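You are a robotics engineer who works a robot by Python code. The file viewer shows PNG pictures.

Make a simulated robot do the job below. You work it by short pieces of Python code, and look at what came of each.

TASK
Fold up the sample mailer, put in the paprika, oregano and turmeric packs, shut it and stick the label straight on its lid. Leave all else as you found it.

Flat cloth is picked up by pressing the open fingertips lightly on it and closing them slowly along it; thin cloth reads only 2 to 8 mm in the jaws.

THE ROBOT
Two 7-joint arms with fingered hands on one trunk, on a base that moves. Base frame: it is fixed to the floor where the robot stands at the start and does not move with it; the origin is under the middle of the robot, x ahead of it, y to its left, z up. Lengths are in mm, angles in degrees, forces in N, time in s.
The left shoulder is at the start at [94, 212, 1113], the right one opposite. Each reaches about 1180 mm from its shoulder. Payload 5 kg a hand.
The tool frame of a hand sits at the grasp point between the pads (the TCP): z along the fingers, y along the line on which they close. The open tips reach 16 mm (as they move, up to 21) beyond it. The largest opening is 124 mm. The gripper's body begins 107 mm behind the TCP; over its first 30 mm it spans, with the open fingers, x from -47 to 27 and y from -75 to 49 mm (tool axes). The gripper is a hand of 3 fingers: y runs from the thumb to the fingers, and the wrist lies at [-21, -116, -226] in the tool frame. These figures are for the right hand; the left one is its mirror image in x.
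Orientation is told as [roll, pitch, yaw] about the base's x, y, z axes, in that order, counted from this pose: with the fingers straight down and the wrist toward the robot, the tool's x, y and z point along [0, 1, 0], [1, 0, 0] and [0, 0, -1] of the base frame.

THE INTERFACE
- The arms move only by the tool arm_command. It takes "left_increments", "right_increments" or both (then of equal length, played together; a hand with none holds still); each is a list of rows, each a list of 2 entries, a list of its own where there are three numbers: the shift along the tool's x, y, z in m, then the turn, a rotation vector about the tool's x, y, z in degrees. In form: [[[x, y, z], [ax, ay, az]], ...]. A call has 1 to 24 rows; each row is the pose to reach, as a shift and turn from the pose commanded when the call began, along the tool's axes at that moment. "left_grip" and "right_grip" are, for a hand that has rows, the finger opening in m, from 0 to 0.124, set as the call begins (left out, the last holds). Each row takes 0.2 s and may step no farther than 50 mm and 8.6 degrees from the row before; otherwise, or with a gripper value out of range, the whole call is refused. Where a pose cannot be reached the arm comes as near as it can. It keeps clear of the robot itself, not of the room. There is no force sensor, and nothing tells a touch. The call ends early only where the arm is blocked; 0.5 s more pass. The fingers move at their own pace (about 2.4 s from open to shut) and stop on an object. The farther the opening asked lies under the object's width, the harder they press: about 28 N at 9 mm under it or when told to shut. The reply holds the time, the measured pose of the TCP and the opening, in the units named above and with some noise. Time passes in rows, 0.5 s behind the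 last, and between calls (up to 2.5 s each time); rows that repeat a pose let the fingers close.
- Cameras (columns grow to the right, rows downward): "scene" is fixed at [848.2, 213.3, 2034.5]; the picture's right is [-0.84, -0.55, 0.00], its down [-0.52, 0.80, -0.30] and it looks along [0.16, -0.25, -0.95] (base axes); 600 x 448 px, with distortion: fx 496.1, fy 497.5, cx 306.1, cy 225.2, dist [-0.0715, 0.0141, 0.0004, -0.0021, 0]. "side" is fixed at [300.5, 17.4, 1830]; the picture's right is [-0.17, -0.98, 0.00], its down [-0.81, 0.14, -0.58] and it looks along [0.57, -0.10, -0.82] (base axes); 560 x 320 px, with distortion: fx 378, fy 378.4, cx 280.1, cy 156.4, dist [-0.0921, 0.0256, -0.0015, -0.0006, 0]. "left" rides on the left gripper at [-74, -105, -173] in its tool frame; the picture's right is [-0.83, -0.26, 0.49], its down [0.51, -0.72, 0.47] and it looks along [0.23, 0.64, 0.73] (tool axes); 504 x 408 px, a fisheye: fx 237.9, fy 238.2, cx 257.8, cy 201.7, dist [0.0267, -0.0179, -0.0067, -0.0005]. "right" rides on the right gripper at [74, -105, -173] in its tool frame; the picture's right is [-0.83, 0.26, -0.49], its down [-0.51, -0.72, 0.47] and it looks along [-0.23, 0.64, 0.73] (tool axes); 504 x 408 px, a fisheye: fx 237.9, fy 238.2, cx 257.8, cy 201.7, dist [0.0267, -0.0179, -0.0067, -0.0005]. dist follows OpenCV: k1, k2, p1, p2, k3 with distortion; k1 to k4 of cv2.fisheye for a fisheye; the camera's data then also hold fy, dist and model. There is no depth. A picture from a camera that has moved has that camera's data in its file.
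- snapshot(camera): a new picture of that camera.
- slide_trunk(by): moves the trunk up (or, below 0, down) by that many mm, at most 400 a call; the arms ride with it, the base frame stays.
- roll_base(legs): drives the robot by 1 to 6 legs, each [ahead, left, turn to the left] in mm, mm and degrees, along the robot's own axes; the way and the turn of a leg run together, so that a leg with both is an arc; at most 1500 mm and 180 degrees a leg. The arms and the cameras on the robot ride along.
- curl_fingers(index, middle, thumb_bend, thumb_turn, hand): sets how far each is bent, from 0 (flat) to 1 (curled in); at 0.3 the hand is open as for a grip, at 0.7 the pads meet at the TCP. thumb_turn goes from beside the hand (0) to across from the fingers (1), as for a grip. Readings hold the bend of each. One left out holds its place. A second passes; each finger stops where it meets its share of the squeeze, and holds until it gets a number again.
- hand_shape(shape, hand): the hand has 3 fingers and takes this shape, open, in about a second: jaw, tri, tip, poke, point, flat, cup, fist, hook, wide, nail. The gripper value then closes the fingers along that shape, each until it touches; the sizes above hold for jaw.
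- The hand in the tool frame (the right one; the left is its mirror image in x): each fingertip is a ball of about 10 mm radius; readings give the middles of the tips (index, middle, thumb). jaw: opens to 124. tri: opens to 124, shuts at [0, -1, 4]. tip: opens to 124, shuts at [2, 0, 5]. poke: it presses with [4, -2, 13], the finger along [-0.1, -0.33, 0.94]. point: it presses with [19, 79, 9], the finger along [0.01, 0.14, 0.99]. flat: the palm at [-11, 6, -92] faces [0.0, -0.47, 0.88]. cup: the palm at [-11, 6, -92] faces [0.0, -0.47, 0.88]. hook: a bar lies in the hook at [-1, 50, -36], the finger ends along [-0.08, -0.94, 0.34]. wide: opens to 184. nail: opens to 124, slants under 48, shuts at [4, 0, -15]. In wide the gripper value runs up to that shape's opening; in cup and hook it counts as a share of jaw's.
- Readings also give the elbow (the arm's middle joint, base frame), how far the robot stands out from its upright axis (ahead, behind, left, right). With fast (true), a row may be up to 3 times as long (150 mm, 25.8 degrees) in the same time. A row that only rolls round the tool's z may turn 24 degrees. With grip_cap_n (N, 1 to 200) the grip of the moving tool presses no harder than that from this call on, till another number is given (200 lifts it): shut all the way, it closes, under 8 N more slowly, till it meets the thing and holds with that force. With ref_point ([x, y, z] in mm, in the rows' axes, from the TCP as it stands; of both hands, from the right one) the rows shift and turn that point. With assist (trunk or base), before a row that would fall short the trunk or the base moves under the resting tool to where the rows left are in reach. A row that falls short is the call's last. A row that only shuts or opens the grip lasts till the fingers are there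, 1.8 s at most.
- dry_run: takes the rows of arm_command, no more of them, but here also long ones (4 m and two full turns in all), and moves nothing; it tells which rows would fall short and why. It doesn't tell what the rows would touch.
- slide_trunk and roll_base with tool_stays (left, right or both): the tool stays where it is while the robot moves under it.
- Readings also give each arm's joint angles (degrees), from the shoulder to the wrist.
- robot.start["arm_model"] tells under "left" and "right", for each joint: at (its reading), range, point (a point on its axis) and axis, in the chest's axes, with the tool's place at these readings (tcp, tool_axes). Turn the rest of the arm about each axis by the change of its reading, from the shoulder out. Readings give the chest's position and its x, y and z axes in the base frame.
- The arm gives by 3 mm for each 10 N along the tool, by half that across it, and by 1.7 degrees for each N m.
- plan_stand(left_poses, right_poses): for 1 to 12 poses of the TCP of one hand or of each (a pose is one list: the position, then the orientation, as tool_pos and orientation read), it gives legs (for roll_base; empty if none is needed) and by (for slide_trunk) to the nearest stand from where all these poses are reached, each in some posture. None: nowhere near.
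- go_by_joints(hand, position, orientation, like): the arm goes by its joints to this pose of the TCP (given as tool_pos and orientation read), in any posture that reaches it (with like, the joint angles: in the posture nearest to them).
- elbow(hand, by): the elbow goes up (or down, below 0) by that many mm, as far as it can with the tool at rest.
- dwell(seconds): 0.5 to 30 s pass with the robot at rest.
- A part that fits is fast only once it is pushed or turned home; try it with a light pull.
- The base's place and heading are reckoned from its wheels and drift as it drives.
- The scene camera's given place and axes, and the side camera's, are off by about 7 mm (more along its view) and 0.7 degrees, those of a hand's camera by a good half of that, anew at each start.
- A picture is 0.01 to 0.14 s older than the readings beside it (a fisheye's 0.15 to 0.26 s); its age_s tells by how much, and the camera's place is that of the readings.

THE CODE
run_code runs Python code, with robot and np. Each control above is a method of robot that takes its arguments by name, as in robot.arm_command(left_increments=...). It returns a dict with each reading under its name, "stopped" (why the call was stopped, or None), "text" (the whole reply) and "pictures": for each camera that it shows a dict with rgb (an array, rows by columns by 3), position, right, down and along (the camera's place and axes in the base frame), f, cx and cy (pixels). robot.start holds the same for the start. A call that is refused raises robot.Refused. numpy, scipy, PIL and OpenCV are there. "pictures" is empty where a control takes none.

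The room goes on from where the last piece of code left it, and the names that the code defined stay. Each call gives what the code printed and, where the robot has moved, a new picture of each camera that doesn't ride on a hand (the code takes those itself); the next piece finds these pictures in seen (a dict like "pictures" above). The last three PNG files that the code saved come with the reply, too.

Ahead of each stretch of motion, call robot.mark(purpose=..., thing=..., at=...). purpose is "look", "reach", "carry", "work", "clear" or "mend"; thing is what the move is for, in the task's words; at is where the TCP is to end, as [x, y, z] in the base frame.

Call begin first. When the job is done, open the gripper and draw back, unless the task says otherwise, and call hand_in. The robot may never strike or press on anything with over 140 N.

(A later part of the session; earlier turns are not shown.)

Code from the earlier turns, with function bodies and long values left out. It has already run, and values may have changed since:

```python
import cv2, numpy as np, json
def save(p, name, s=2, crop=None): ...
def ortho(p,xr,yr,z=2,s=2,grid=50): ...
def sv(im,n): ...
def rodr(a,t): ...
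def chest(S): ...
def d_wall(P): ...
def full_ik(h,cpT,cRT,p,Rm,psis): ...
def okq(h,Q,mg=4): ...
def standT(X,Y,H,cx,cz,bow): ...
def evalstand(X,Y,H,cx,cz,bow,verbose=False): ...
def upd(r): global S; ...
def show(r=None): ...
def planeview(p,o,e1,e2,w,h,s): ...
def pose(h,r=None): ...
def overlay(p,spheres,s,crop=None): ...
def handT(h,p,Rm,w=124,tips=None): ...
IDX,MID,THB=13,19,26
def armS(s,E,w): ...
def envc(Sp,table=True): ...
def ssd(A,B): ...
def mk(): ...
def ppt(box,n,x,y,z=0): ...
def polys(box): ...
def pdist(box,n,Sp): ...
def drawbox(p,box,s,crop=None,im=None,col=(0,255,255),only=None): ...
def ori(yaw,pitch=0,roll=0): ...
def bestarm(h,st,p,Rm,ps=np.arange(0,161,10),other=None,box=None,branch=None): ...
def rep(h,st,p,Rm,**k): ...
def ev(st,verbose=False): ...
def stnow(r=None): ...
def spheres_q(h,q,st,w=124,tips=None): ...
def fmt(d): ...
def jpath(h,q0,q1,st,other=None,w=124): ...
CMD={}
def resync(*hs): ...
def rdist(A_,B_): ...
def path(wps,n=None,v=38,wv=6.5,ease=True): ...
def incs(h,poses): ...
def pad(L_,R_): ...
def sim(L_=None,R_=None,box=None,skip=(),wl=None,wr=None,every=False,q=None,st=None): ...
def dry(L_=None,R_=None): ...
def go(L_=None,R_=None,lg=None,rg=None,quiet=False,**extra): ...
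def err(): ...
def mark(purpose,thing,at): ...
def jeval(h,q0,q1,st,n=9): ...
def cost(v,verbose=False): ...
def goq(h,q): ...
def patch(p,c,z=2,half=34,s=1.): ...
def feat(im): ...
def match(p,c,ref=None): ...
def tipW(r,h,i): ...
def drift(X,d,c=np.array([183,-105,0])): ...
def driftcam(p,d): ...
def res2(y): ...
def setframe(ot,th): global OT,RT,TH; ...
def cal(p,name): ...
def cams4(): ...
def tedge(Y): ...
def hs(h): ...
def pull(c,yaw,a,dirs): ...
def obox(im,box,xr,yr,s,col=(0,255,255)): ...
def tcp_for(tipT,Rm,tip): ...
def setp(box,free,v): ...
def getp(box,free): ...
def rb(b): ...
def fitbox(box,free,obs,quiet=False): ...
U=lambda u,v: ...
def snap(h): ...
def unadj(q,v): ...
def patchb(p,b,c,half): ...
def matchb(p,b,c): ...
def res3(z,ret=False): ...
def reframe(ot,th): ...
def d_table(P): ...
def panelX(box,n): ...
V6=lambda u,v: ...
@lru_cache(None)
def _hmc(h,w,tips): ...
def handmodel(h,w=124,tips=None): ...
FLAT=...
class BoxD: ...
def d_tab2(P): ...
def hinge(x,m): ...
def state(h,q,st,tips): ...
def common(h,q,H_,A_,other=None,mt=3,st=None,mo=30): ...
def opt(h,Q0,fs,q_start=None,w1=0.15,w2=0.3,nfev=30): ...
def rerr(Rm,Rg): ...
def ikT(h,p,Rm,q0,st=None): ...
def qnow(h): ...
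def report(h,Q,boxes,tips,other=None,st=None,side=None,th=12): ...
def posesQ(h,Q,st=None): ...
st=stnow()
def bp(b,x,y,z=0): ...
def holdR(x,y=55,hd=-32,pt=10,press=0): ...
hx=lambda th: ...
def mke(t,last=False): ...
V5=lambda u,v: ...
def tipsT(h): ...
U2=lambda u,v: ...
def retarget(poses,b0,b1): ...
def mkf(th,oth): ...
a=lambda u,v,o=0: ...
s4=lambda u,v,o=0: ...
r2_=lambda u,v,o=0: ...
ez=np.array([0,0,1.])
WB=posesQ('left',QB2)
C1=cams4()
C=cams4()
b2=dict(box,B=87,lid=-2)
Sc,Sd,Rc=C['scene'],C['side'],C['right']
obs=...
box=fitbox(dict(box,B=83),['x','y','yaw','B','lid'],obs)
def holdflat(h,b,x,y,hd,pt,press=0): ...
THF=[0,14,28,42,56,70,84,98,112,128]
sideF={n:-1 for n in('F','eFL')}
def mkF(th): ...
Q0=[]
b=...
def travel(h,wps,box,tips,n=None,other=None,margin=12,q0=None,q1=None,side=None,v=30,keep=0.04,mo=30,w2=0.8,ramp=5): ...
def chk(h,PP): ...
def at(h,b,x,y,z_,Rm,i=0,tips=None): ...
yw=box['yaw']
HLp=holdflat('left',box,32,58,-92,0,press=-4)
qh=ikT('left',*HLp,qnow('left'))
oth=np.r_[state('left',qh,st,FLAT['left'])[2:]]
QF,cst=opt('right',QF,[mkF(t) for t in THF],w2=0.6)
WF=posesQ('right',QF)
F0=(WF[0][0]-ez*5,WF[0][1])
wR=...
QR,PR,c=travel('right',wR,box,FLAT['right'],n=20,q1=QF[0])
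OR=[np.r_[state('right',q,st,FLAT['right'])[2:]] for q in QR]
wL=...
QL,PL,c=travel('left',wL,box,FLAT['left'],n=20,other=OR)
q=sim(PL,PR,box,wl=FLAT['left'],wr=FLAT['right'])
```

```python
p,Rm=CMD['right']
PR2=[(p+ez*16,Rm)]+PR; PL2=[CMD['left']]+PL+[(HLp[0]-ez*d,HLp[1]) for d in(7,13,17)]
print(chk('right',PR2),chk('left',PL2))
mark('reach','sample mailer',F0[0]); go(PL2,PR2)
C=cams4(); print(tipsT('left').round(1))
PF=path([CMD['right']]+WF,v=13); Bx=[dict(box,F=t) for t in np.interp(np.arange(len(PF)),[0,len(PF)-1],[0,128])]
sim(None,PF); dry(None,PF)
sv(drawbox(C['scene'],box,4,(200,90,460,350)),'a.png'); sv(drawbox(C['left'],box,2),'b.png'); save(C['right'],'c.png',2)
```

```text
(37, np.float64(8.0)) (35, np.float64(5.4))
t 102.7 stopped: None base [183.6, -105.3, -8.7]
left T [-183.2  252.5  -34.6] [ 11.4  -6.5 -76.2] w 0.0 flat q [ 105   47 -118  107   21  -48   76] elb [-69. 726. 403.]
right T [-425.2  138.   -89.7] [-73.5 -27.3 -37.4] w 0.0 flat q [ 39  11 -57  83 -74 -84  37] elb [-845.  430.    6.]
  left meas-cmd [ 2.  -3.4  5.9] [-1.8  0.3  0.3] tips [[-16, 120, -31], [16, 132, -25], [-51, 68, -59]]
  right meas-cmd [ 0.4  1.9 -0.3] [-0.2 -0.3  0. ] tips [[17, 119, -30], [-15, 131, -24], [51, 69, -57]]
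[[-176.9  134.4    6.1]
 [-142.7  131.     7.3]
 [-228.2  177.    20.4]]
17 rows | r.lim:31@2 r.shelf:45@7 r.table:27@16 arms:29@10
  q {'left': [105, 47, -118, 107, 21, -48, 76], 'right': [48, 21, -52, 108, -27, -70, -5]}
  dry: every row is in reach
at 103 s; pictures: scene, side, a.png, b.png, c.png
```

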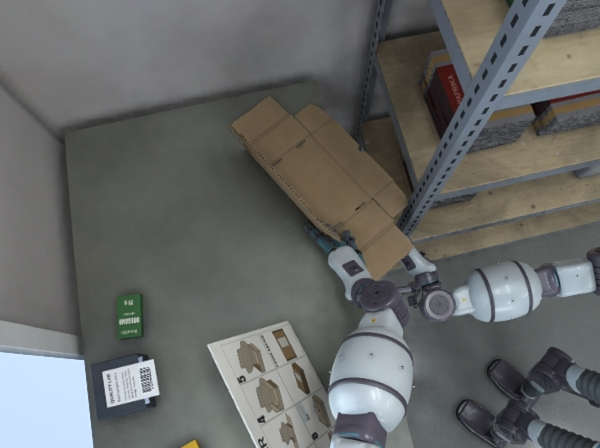

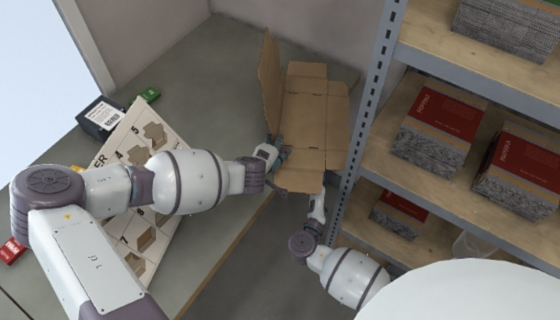

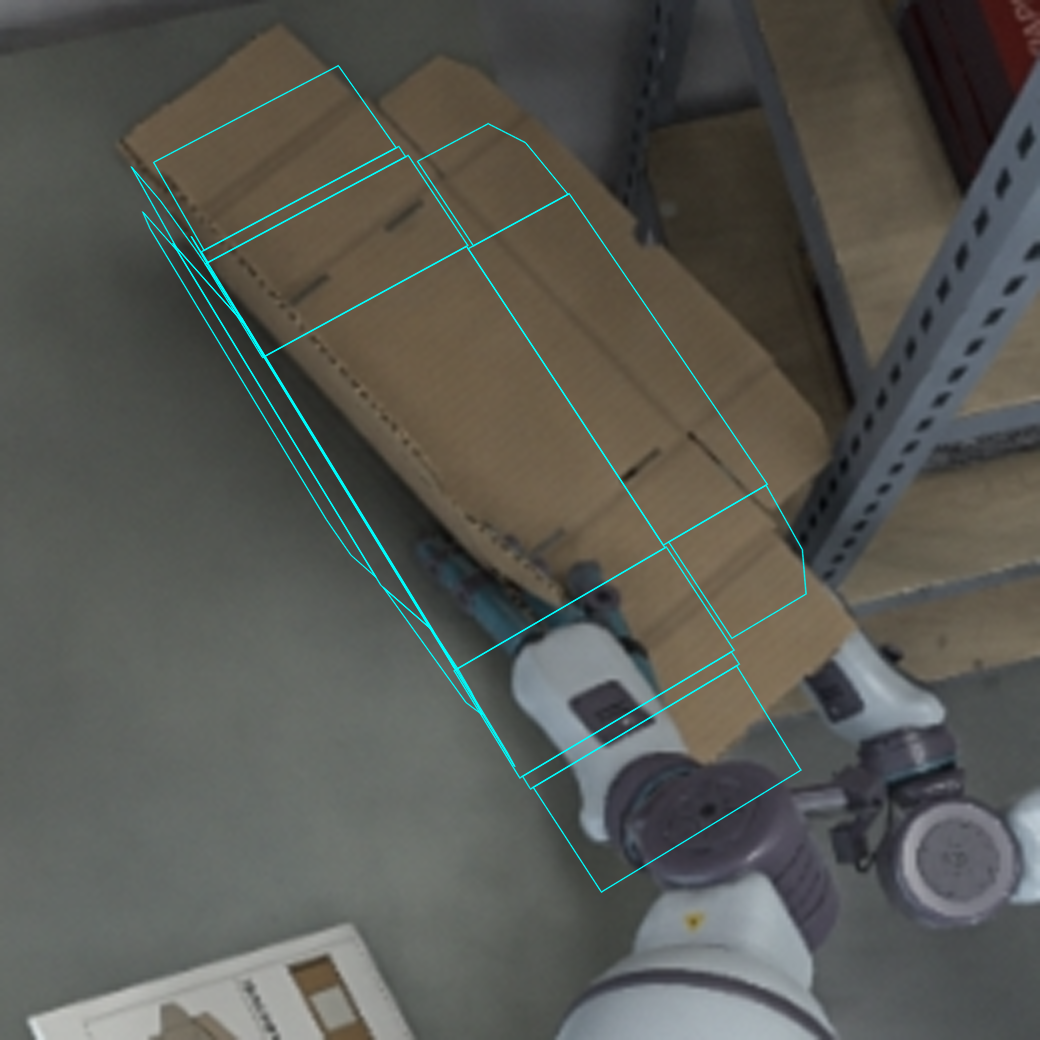

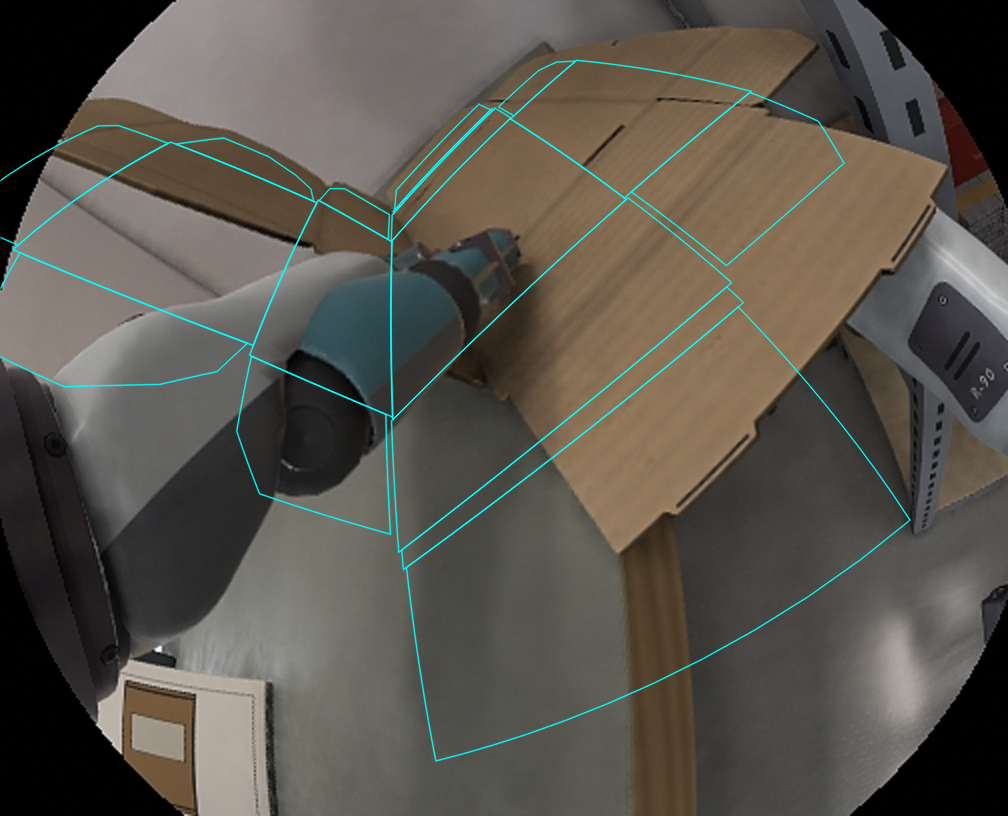

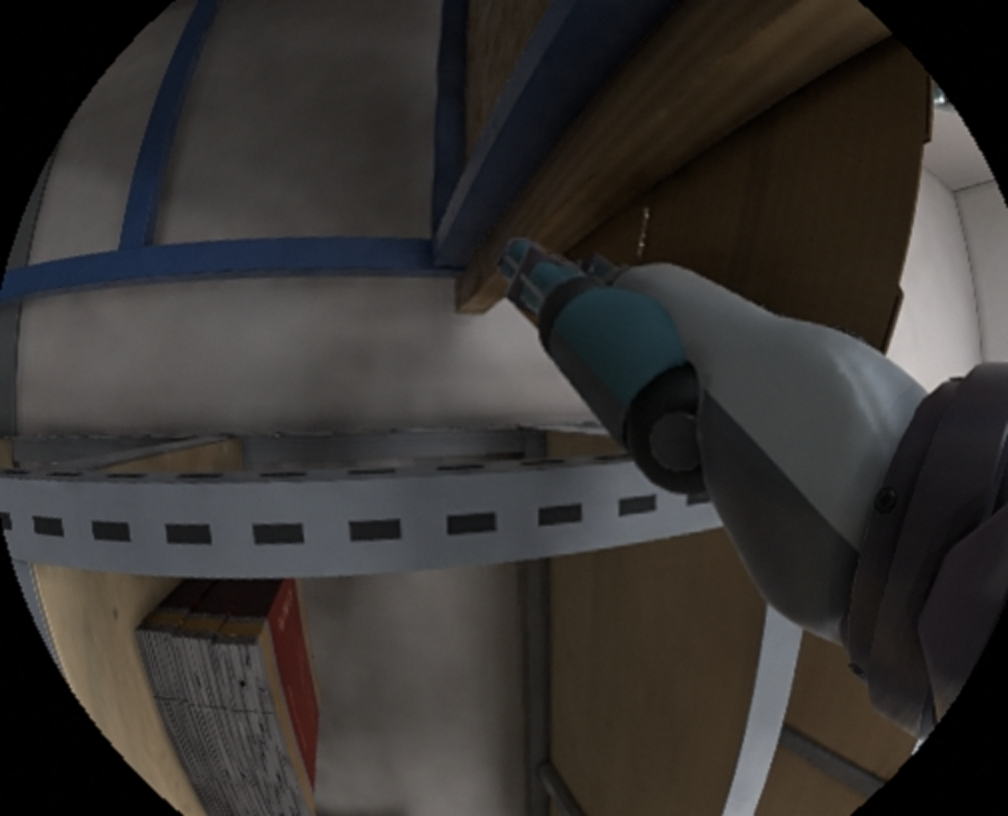

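```python
import inspect
C=cams4()
print(box)
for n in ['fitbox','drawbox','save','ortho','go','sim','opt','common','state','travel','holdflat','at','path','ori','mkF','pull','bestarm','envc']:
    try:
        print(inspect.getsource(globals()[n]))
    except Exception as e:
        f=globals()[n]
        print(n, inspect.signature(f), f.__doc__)
save(C['scene'],'a.png',4,(200,90,420,310))
save(C['left'],'b.png',2)
save(C['right'],'c.png',2)
```

```text
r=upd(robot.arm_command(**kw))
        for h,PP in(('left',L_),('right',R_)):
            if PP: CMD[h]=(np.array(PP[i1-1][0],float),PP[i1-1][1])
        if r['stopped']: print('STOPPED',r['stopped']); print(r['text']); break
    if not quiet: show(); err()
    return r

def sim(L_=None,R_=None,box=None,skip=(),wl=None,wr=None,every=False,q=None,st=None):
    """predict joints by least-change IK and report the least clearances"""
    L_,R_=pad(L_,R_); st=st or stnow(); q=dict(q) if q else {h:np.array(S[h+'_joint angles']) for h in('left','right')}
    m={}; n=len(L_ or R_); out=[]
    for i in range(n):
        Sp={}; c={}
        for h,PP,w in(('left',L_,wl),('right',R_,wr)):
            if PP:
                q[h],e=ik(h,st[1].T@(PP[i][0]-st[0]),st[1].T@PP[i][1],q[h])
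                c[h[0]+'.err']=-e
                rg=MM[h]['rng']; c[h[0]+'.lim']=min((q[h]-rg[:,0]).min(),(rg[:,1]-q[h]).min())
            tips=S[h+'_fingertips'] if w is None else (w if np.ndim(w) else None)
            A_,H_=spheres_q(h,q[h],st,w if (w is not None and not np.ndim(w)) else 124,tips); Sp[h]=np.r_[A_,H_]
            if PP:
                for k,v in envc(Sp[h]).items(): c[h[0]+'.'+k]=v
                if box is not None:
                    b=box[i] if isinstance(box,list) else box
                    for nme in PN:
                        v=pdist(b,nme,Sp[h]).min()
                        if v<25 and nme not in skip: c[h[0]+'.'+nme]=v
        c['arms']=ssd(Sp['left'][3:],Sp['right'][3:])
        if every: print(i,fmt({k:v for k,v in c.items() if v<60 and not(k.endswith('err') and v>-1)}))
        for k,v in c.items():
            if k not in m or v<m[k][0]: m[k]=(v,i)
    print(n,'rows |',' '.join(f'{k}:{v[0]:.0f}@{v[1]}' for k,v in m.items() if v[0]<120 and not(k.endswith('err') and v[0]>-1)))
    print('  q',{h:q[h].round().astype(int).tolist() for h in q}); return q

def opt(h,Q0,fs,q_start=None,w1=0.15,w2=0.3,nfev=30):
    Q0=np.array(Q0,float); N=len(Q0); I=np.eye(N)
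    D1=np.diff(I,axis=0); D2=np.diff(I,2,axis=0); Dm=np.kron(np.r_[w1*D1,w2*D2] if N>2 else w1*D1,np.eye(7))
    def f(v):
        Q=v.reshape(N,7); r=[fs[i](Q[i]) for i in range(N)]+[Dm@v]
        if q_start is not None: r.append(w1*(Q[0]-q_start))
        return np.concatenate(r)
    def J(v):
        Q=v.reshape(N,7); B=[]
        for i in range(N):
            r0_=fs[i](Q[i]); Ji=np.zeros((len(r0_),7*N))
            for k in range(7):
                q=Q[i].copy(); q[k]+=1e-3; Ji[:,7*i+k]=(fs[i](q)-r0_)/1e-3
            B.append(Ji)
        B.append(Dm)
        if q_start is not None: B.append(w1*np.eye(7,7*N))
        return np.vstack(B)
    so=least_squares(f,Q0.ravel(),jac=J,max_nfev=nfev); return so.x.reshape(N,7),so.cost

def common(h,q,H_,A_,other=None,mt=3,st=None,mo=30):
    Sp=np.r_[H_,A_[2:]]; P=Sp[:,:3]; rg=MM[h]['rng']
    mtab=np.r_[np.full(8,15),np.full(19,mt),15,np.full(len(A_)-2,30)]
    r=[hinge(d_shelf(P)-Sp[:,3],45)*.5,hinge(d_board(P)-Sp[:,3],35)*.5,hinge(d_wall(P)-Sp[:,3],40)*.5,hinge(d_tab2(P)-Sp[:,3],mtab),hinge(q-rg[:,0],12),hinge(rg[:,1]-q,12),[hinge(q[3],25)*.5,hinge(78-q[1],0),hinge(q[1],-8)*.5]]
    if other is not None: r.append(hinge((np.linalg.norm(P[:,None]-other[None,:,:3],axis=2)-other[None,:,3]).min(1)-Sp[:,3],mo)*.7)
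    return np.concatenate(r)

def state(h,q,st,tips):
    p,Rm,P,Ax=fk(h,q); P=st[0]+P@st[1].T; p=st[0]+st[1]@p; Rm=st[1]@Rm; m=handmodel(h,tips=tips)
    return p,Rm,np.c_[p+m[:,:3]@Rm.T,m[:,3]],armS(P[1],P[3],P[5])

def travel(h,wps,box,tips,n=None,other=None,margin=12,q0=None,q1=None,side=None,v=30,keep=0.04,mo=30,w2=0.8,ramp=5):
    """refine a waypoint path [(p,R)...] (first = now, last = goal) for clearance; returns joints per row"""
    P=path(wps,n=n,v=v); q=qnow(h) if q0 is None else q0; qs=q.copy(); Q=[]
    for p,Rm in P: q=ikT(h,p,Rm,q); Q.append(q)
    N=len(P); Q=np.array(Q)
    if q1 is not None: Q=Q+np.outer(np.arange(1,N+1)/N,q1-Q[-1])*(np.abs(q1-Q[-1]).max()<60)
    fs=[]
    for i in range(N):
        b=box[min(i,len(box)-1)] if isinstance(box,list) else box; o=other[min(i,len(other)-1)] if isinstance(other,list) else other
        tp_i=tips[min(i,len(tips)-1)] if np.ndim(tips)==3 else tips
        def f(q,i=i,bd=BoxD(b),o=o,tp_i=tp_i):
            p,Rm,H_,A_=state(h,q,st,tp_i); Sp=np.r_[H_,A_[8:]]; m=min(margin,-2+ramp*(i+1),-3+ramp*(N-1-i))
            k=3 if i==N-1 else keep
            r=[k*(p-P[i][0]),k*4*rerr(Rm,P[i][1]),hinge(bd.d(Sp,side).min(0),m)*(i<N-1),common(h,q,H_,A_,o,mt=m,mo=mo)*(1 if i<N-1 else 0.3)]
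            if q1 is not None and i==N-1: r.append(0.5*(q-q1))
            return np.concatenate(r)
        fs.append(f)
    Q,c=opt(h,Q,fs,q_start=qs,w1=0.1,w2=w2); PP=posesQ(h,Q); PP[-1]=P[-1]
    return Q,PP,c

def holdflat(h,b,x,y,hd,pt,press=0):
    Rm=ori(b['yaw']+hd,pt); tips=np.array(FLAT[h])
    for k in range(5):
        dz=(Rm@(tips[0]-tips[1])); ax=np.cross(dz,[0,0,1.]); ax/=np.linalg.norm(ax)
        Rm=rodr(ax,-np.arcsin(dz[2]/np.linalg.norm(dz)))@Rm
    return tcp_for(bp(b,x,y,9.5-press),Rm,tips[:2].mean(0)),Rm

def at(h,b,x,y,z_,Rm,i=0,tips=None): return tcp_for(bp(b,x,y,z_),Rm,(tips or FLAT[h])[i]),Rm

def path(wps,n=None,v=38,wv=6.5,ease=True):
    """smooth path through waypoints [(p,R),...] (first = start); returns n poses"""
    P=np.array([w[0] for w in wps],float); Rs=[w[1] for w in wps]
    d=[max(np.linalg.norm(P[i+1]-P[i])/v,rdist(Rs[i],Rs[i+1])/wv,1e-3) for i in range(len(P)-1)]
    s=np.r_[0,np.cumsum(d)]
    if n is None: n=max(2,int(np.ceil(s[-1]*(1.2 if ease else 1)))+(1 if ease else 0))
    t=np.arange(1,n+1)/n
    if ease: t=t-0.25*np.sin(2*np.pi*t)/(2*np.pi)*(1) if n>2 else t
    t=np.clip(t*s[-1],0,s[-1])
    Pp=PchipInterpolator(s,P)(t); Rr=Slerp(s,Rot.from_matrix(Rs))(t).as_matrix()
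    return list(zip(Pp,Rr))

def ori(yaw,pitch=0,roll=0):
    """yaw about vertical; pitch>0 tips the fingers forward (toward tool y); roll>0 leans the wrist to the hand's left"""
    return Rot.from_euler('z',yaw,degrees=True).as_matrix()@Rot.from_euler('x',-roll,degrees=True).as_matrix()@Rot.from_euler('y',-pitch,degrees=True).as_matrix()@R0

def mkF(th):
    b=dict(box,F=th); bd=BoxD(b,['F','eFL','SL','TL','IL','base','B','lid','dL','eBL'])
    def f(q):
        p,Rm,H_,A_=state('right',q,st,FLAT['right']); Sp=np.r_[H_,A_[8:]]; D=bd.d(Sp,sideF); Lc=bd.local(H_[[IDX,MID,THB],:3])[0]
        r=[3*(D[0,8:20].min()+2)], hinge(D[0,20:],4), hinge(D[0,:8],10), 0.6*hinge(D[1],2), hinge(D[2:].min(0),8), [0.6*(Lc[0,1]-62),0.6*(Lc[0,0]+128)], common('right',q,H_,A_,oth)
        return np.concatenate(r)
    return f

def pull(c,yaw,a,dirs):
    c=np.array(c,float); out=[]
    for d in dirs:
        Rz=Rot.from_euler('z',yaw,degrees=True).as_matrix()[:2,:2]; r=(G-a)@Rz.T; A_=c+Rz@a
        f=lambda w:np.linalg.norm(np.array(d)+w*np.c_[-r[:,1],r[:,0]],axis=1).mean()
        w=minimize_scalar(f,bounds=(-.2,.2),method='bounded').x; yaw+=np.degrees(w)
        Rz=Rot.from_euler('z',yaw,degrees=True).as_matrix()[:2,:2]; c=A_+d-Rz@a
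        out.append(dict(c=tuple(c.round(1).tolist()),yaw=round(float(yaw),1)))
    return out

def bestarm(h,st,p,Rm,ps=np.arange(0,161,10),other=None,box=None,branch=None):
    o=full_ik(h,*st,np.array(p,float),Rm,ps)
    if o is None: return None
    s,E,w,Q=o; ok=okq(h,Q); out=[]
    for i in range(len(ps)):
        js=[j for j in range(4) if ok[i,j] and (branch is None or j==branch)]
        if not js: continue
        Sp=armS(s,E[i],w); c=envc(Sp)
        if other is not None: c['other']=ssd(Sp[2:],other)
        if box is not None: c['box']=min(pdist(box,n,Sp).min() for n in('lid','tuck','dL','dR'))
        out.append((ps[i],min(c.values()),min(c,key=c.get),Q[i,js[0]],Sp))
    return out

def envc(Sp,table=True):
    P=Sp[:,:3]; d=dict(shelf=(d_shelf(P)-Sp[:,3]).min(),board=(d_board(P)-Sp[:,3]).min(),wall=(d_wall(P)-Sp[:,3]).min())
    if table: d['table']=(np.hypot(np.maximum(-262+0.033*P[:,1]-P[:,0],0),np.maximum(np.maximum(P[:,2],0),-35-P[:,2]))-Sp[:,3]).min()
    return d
at 103 s; pictures: a.png, b.png, c.png
```

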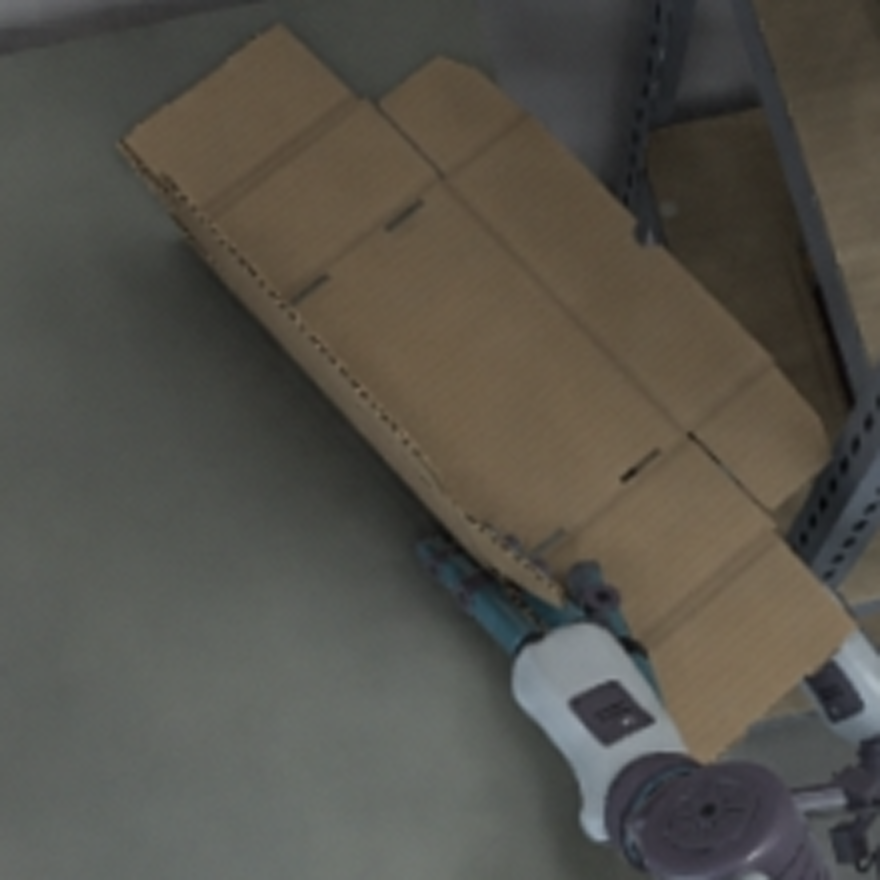

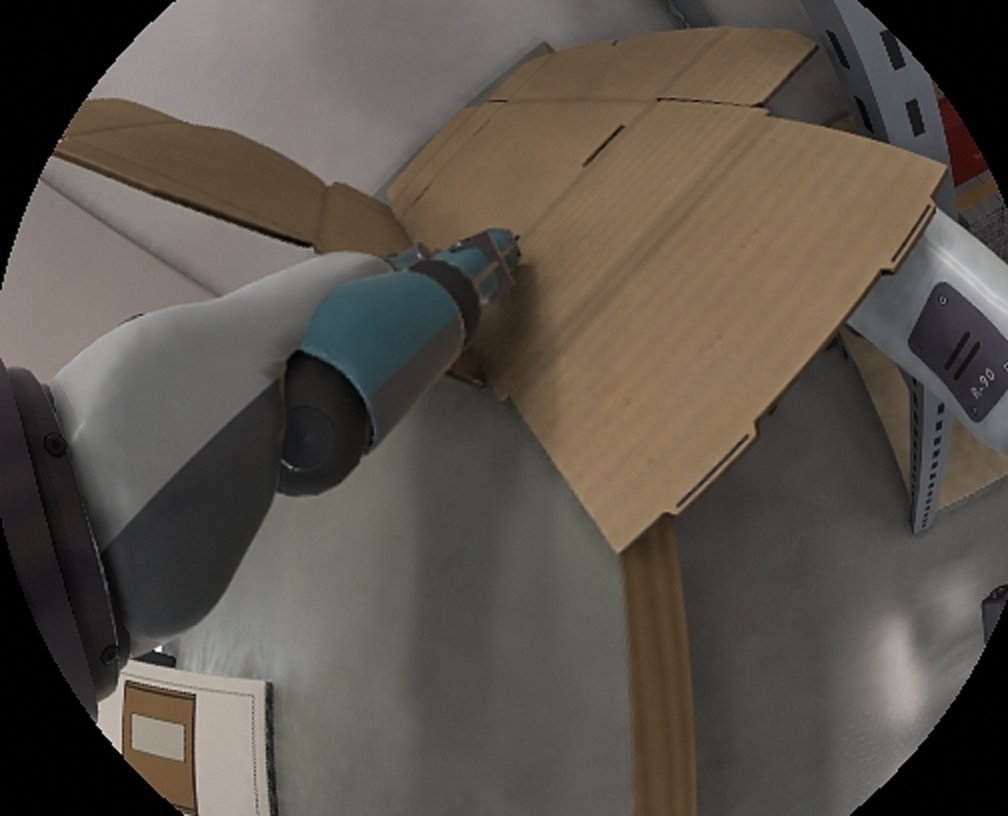

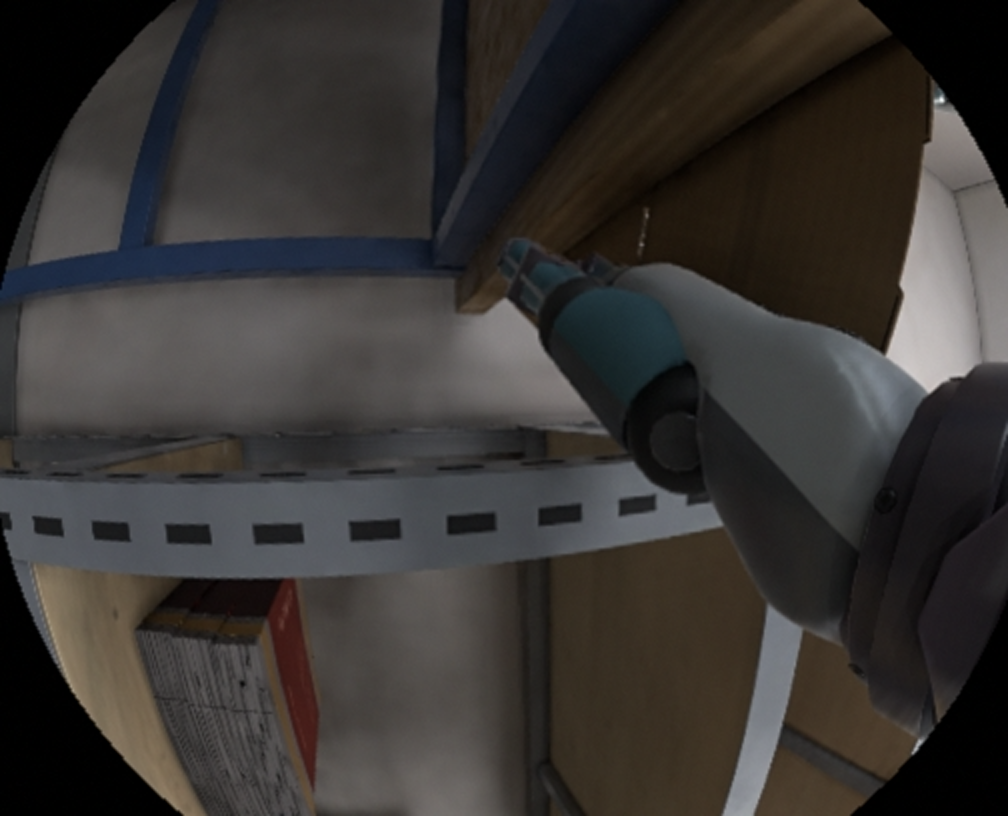

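```python
sc=C['scene']; Lc=C['left']; Rc=C['right']
u4=lambda u,v: np.array([200+(u+.5)/4-.5,90+(v+.5)/4-.5])
obs=[(sc,'base',(40.5,115.3),u4(549,545)),(sc,'base',(-40.5,115.3),u4(641,464)),(sc,'base',(40.5,-115.3),u4(311,289)),(sc,'base',(-40.5,-115.3),u4(404,215)),(sc,'IR',(-71,-280),u4(281,22)),(sc,'IL',(71,280),u4(707,762)),(Lc,'IL',(71,280),U2(619,552)),(Lc,'IL',(-71,280),U2(948,166))]
b=fitbox(dict(box,c=(-205,15),yaw=28),['x','y','yaw'],obs)
Hs={h:hs(h) for h in('left','right')}
sv(drawbox(sc,b,4,(200,90,420,310)),'a.png')
sv(drawbox(Lc,b,2),'b.png')
sv(drawbox(C['side'],b,3,(250,0,560,260)),'c.png')
print(tipsT('left'),tipsT('right'))
Rm,t=panelX(b,'base'); print((np.array(tipsT('left'))-t)@Rm,(np.array(tipsT('right'))-t)@Rm)
```

```text
{'c': (-198.7, 23.1), 'yaw': 26.0, 'B': 83.2, 'lid': -4.6, 'dL': 3.0} res [[-1.1, -0.6], [-0.1, -0.4], [-0.6, -0.7], [-0.1, -0.7], [-0.0, -0.1], [-4.6, 2.6], [3.2, -0.1], [-0.3, 3.7]]
[[-176.9281981   134.43485677    6.07374363]
 [-142.65500793  130.98640852    7.30119618]
 [-228.16509101  176.99167759   20.37716303]] [[-318.28280308   97.86668351  -41.72732976]
 [-329.01757391   88.08802526  -10.9750528 ]
 [-322.55035752  147.19498417  -87.45879303]]
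[[ 68.43994541  90.52203648   4.57374363]
 [ 97.730243    72.394107     5.80119618]
 [ 41.05272613 151.2364698   18.87716303]] [[-74.63508262 119.64062159 -43.22732976]
 [-88.57068474 115.55938947 -12.4750528 ]
 [-56.84015282 165.84488264 -88.95879303]]
at 103 s; pictures: a.png, b.png, c.png
```

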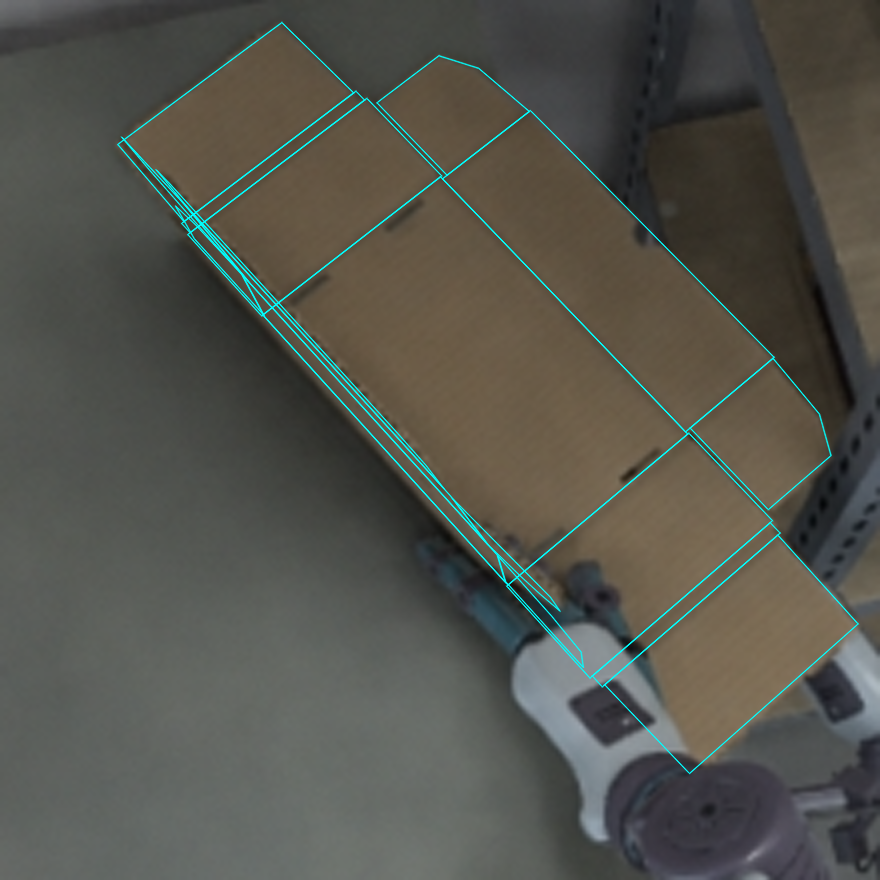

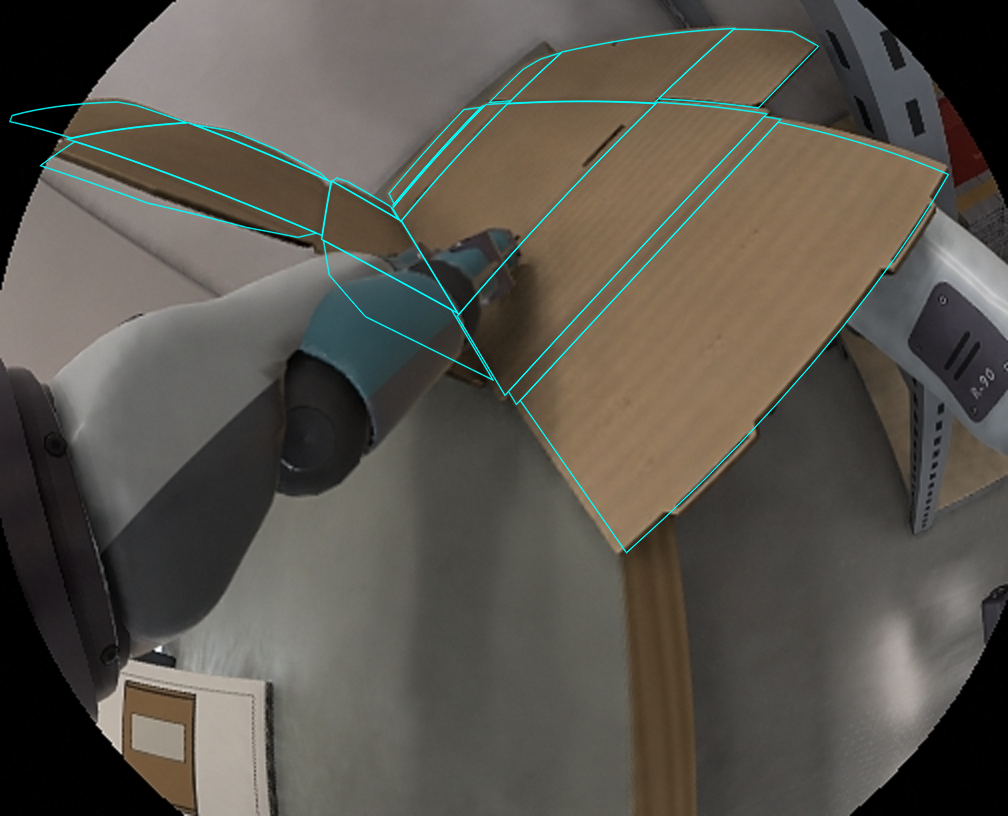

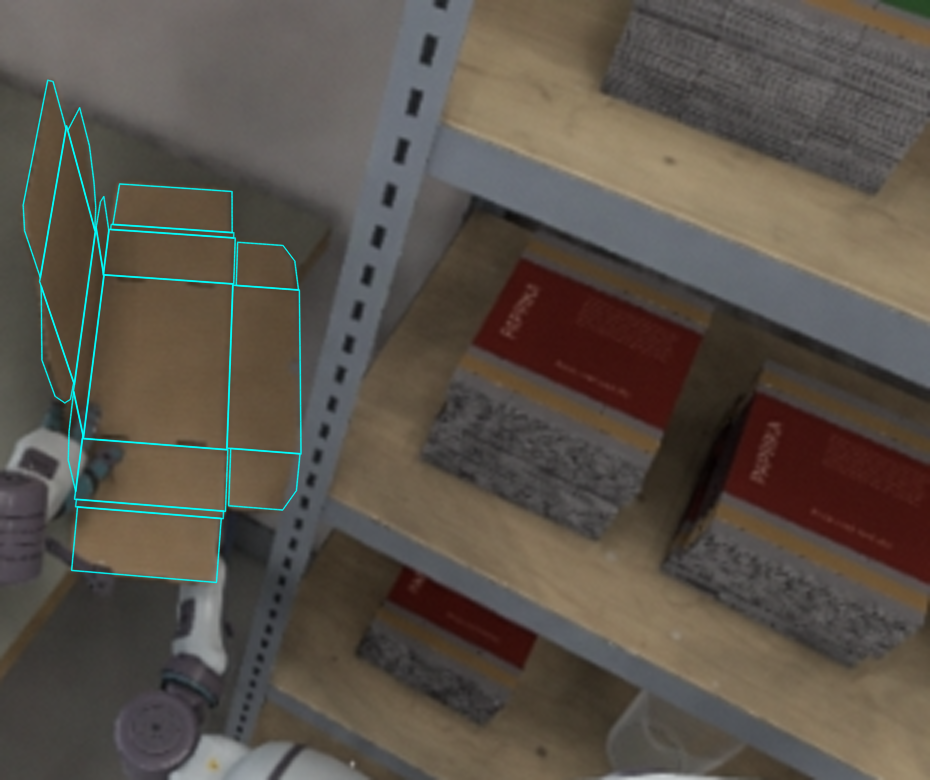

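```python
box=b
save(sc,'a.png',10,(295,205,395,295))
save(Lc,'b.png',6,(130,70,290,220))
save(C['side'],'c.png',10,(235,115,315,205))
bd=BoxD(box,['eBL','B','base','SL','dL','lid'])
H=hs('left'); print(H.shape)
Rm,t=panelX(box,'base')
np.set_printoptions(suppress=True,linewidth=200)
print(np.c_[((H[:,:3]-t)@Rm).round(0),H[:,3],bd.d(H).T.round(0)])
print(IDX,MID,THB)
```

```text
(28, 4)
[[121. 342. 175.  66. 128. 180. 219. 165.  98. 166.]
 [121. 303. 136.  40. 102. 157. 192. 137.  88. 154.]
 [114. 274. 111.  36.  67. 126. 157. 104.  66. 129.]
 [105. 237.  90.  35.  25.  85. 114.  67.  43.  92.]
 [ 98. 200.  74.  32.  -9.  51.  78.  44.  23.  59.]
 [ 94. 179.  64.  27. -17.  35.  61.  39.  19.  43.]
 [ 32. 349. 115.  22. 154. 218. 234. 168. 162. 224.]
 [ 63. 330. 126.  14. 142. 204. 230. 168. 142. 208.]
 [ 74. 156.  49.  14.  -7.  24.  46.  34.  31.  41.]
 [ 71. 138.  46.  14.  -4.   8.  34.  31.  29.  30.]
 [ 68. 122.  43.  14.  -2.  -1.  28.  28.  29.  26.]
 [ 68. 111.  29.  12.   0.  -1.  17.  18.  41.  38.]
 [ 68. 101.  17.  11.   8.  -2.   5.  14.  55.  51.]
 [ 68.  91.   5.  10.  18.  -3.  -6.  19.  69.  64.]
 [106. 150.  49.  14.   9.  26.  51.  43.  31.  39.]
 [104. 132.  41.  14.   8.  12.  36.  34.  33.  32.]
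 [102. 117.  34.  14.   7.   7.  28.  27.  35.  32.]
 [100. 101.  24.  12.  14.   9.  21.  26.  46.  43.]
 [ 99.  87.  15.  11.  26.   9.  16.  31.  59.  52.]
 [ 98.  72.   6.  10.  39.  10.  12.  41.  74.  62.]
 [ 97. 240.  65.  20.  32. 102. 118.  60.  72. 111.]
 [ 87. 224.  54.  21.  13.  85.  96.  39.  64.  95.]
 [ 77. 208.  42.  18.  -0.  72.  79.  25.  64.  86.]
 [ 67. 192.  30.  13.  -1.  61.  64.  17.  68.  83.]
 [ 58. 179.  27.  12.   8.  51.  52.  14.  66.  77.]
 [ 51. 167.  23.  13.  14.  42.  38.   9.  66.  72.]
 [ 41. 151.  19.  10.  26.  39.  26.   8.  73.  73.]
 [137. 284. 127.  18. 109. 162. 197. 146.  96. 160.]]
13 19 26
at 103 s; pictures: a.png, b.png, c.png
```

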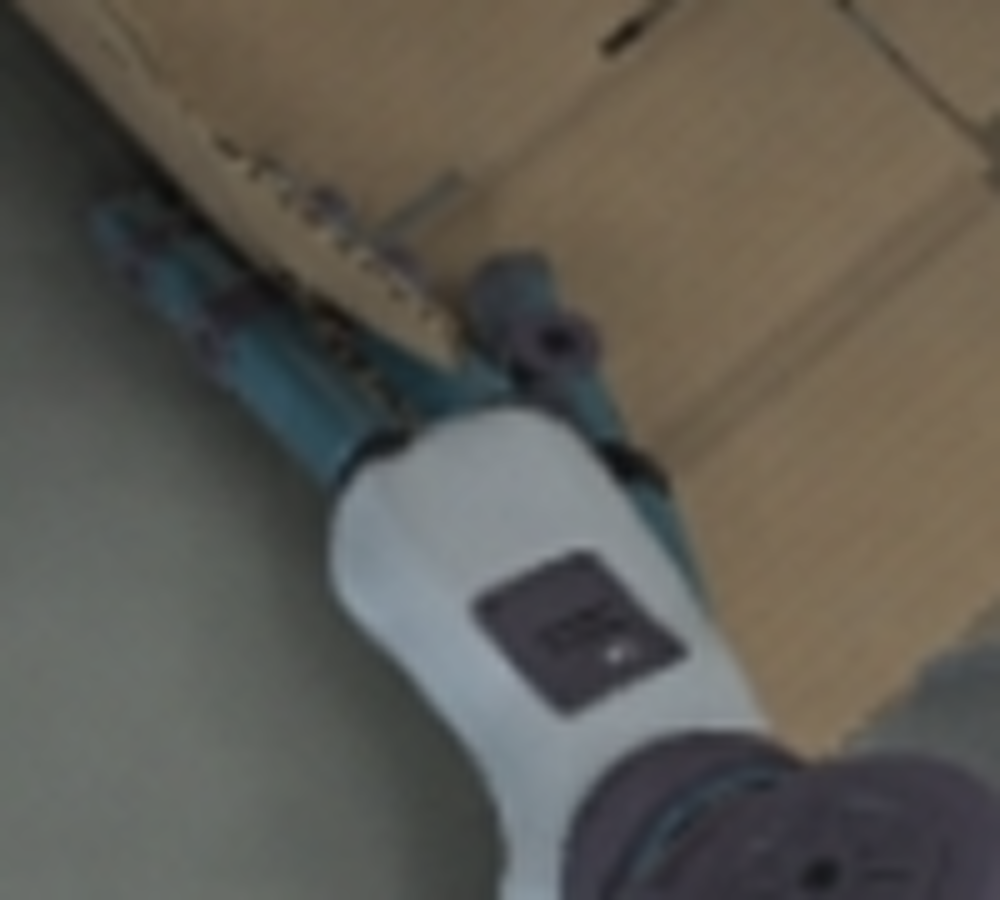

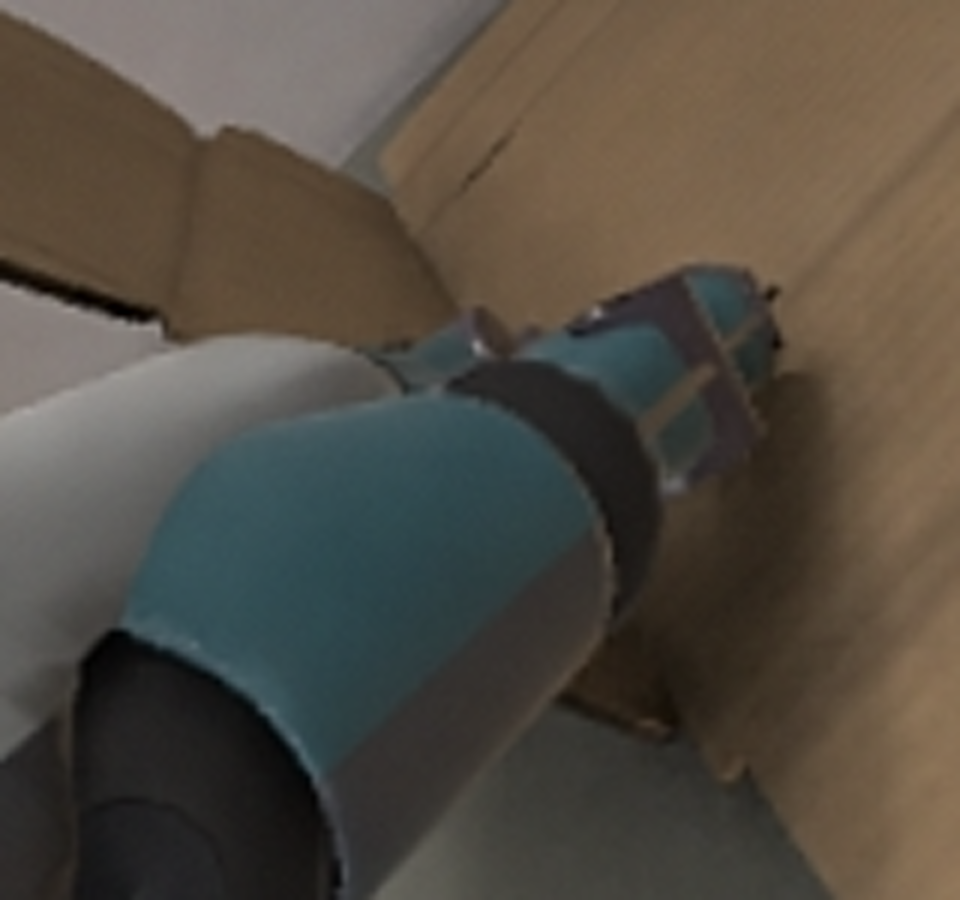

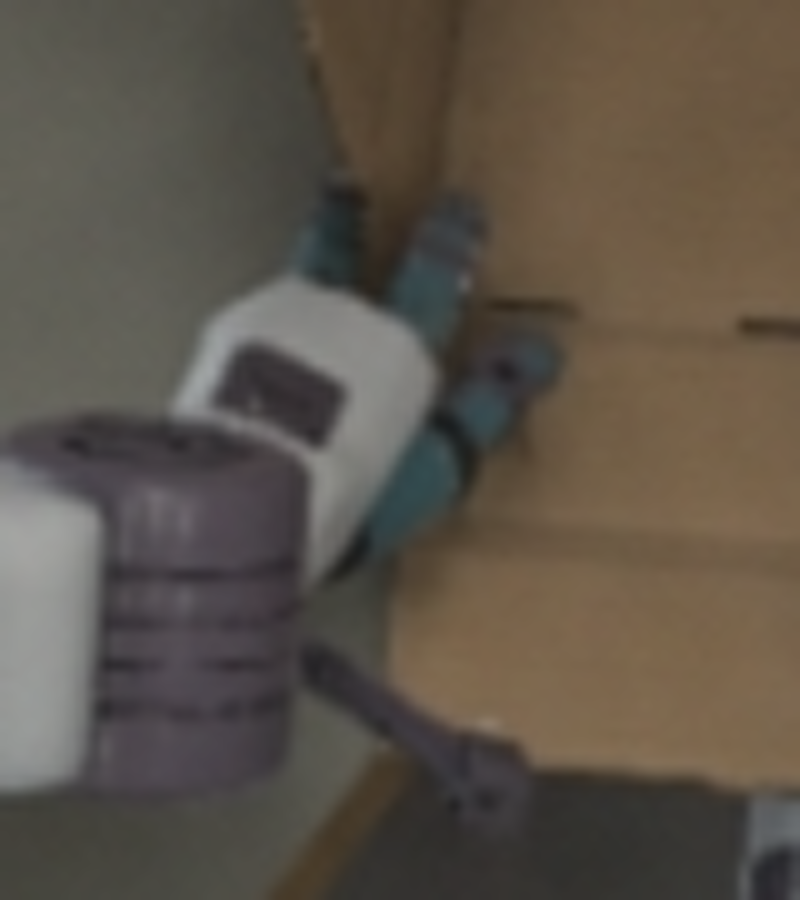

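```python
import time
print(handmodel('left',60).round(0))
print(FLAT)
save(C['scene'],'a.png',2)
save(C['side'],'b.png',2)
sv(ortho(sc,(-500,450),(-320,950),0,0.9,100),'c.png')
```

```text
[[  21. -116. -226.   66.]
 [  21.  -83. -182.   40.]
 [  14.  -56. -155.   36.]
 [   9.  -20. -130.   35.]
 [   5.   15. -110.   32.]
 [   4.   35.  -98.   27.]
 [ -78. -111. -184.   22.]
 [ -42.  -98. -186.   14.]
 [ -13.   49.  -71.   14.]
 [ -12.   55.  -54.   14.]
 [ -11.   61.  -39.   14.]
 [ -10.   54.  -24.   12.]
 [  -9.   46.   -9.   11.]
 [  -8.   40.    5.   10.]
 [  18.   49.  -71.   14.]
 [  17.   56.  -54.   14.]
 [  17.   61.  -39.   14.]
 [  17.   54.  -24.   12.]
 [  16.   47.   -9.   11.]
 [  16.   40.    5.   10.]
 [  -2.  -32. -105.   20.]
 [  -2.  -39.  -85.   21.]
 [  -1.  -46.  -65.   18.]
 [  -1.  -53.  -44.   13.]
 [  -1.  -49.  -29.   12.]
 [  -0.  -45.  -15.   13.]
 [  -0.  -41.    3.   10.]
 [  38.  -68. -168.   18.]]
{'left': [[-16.2, 118, -31.2], [14.7, 130.5, -23.5], [-50.2, 68.5, -58.1]], 'right': [[16.2, 118, -31.2], [-14.7, 130.5, -23.5], [50.2, 68.5, -58.1]]}
at 103 s; pictures: a.png, b.png, c.png
```

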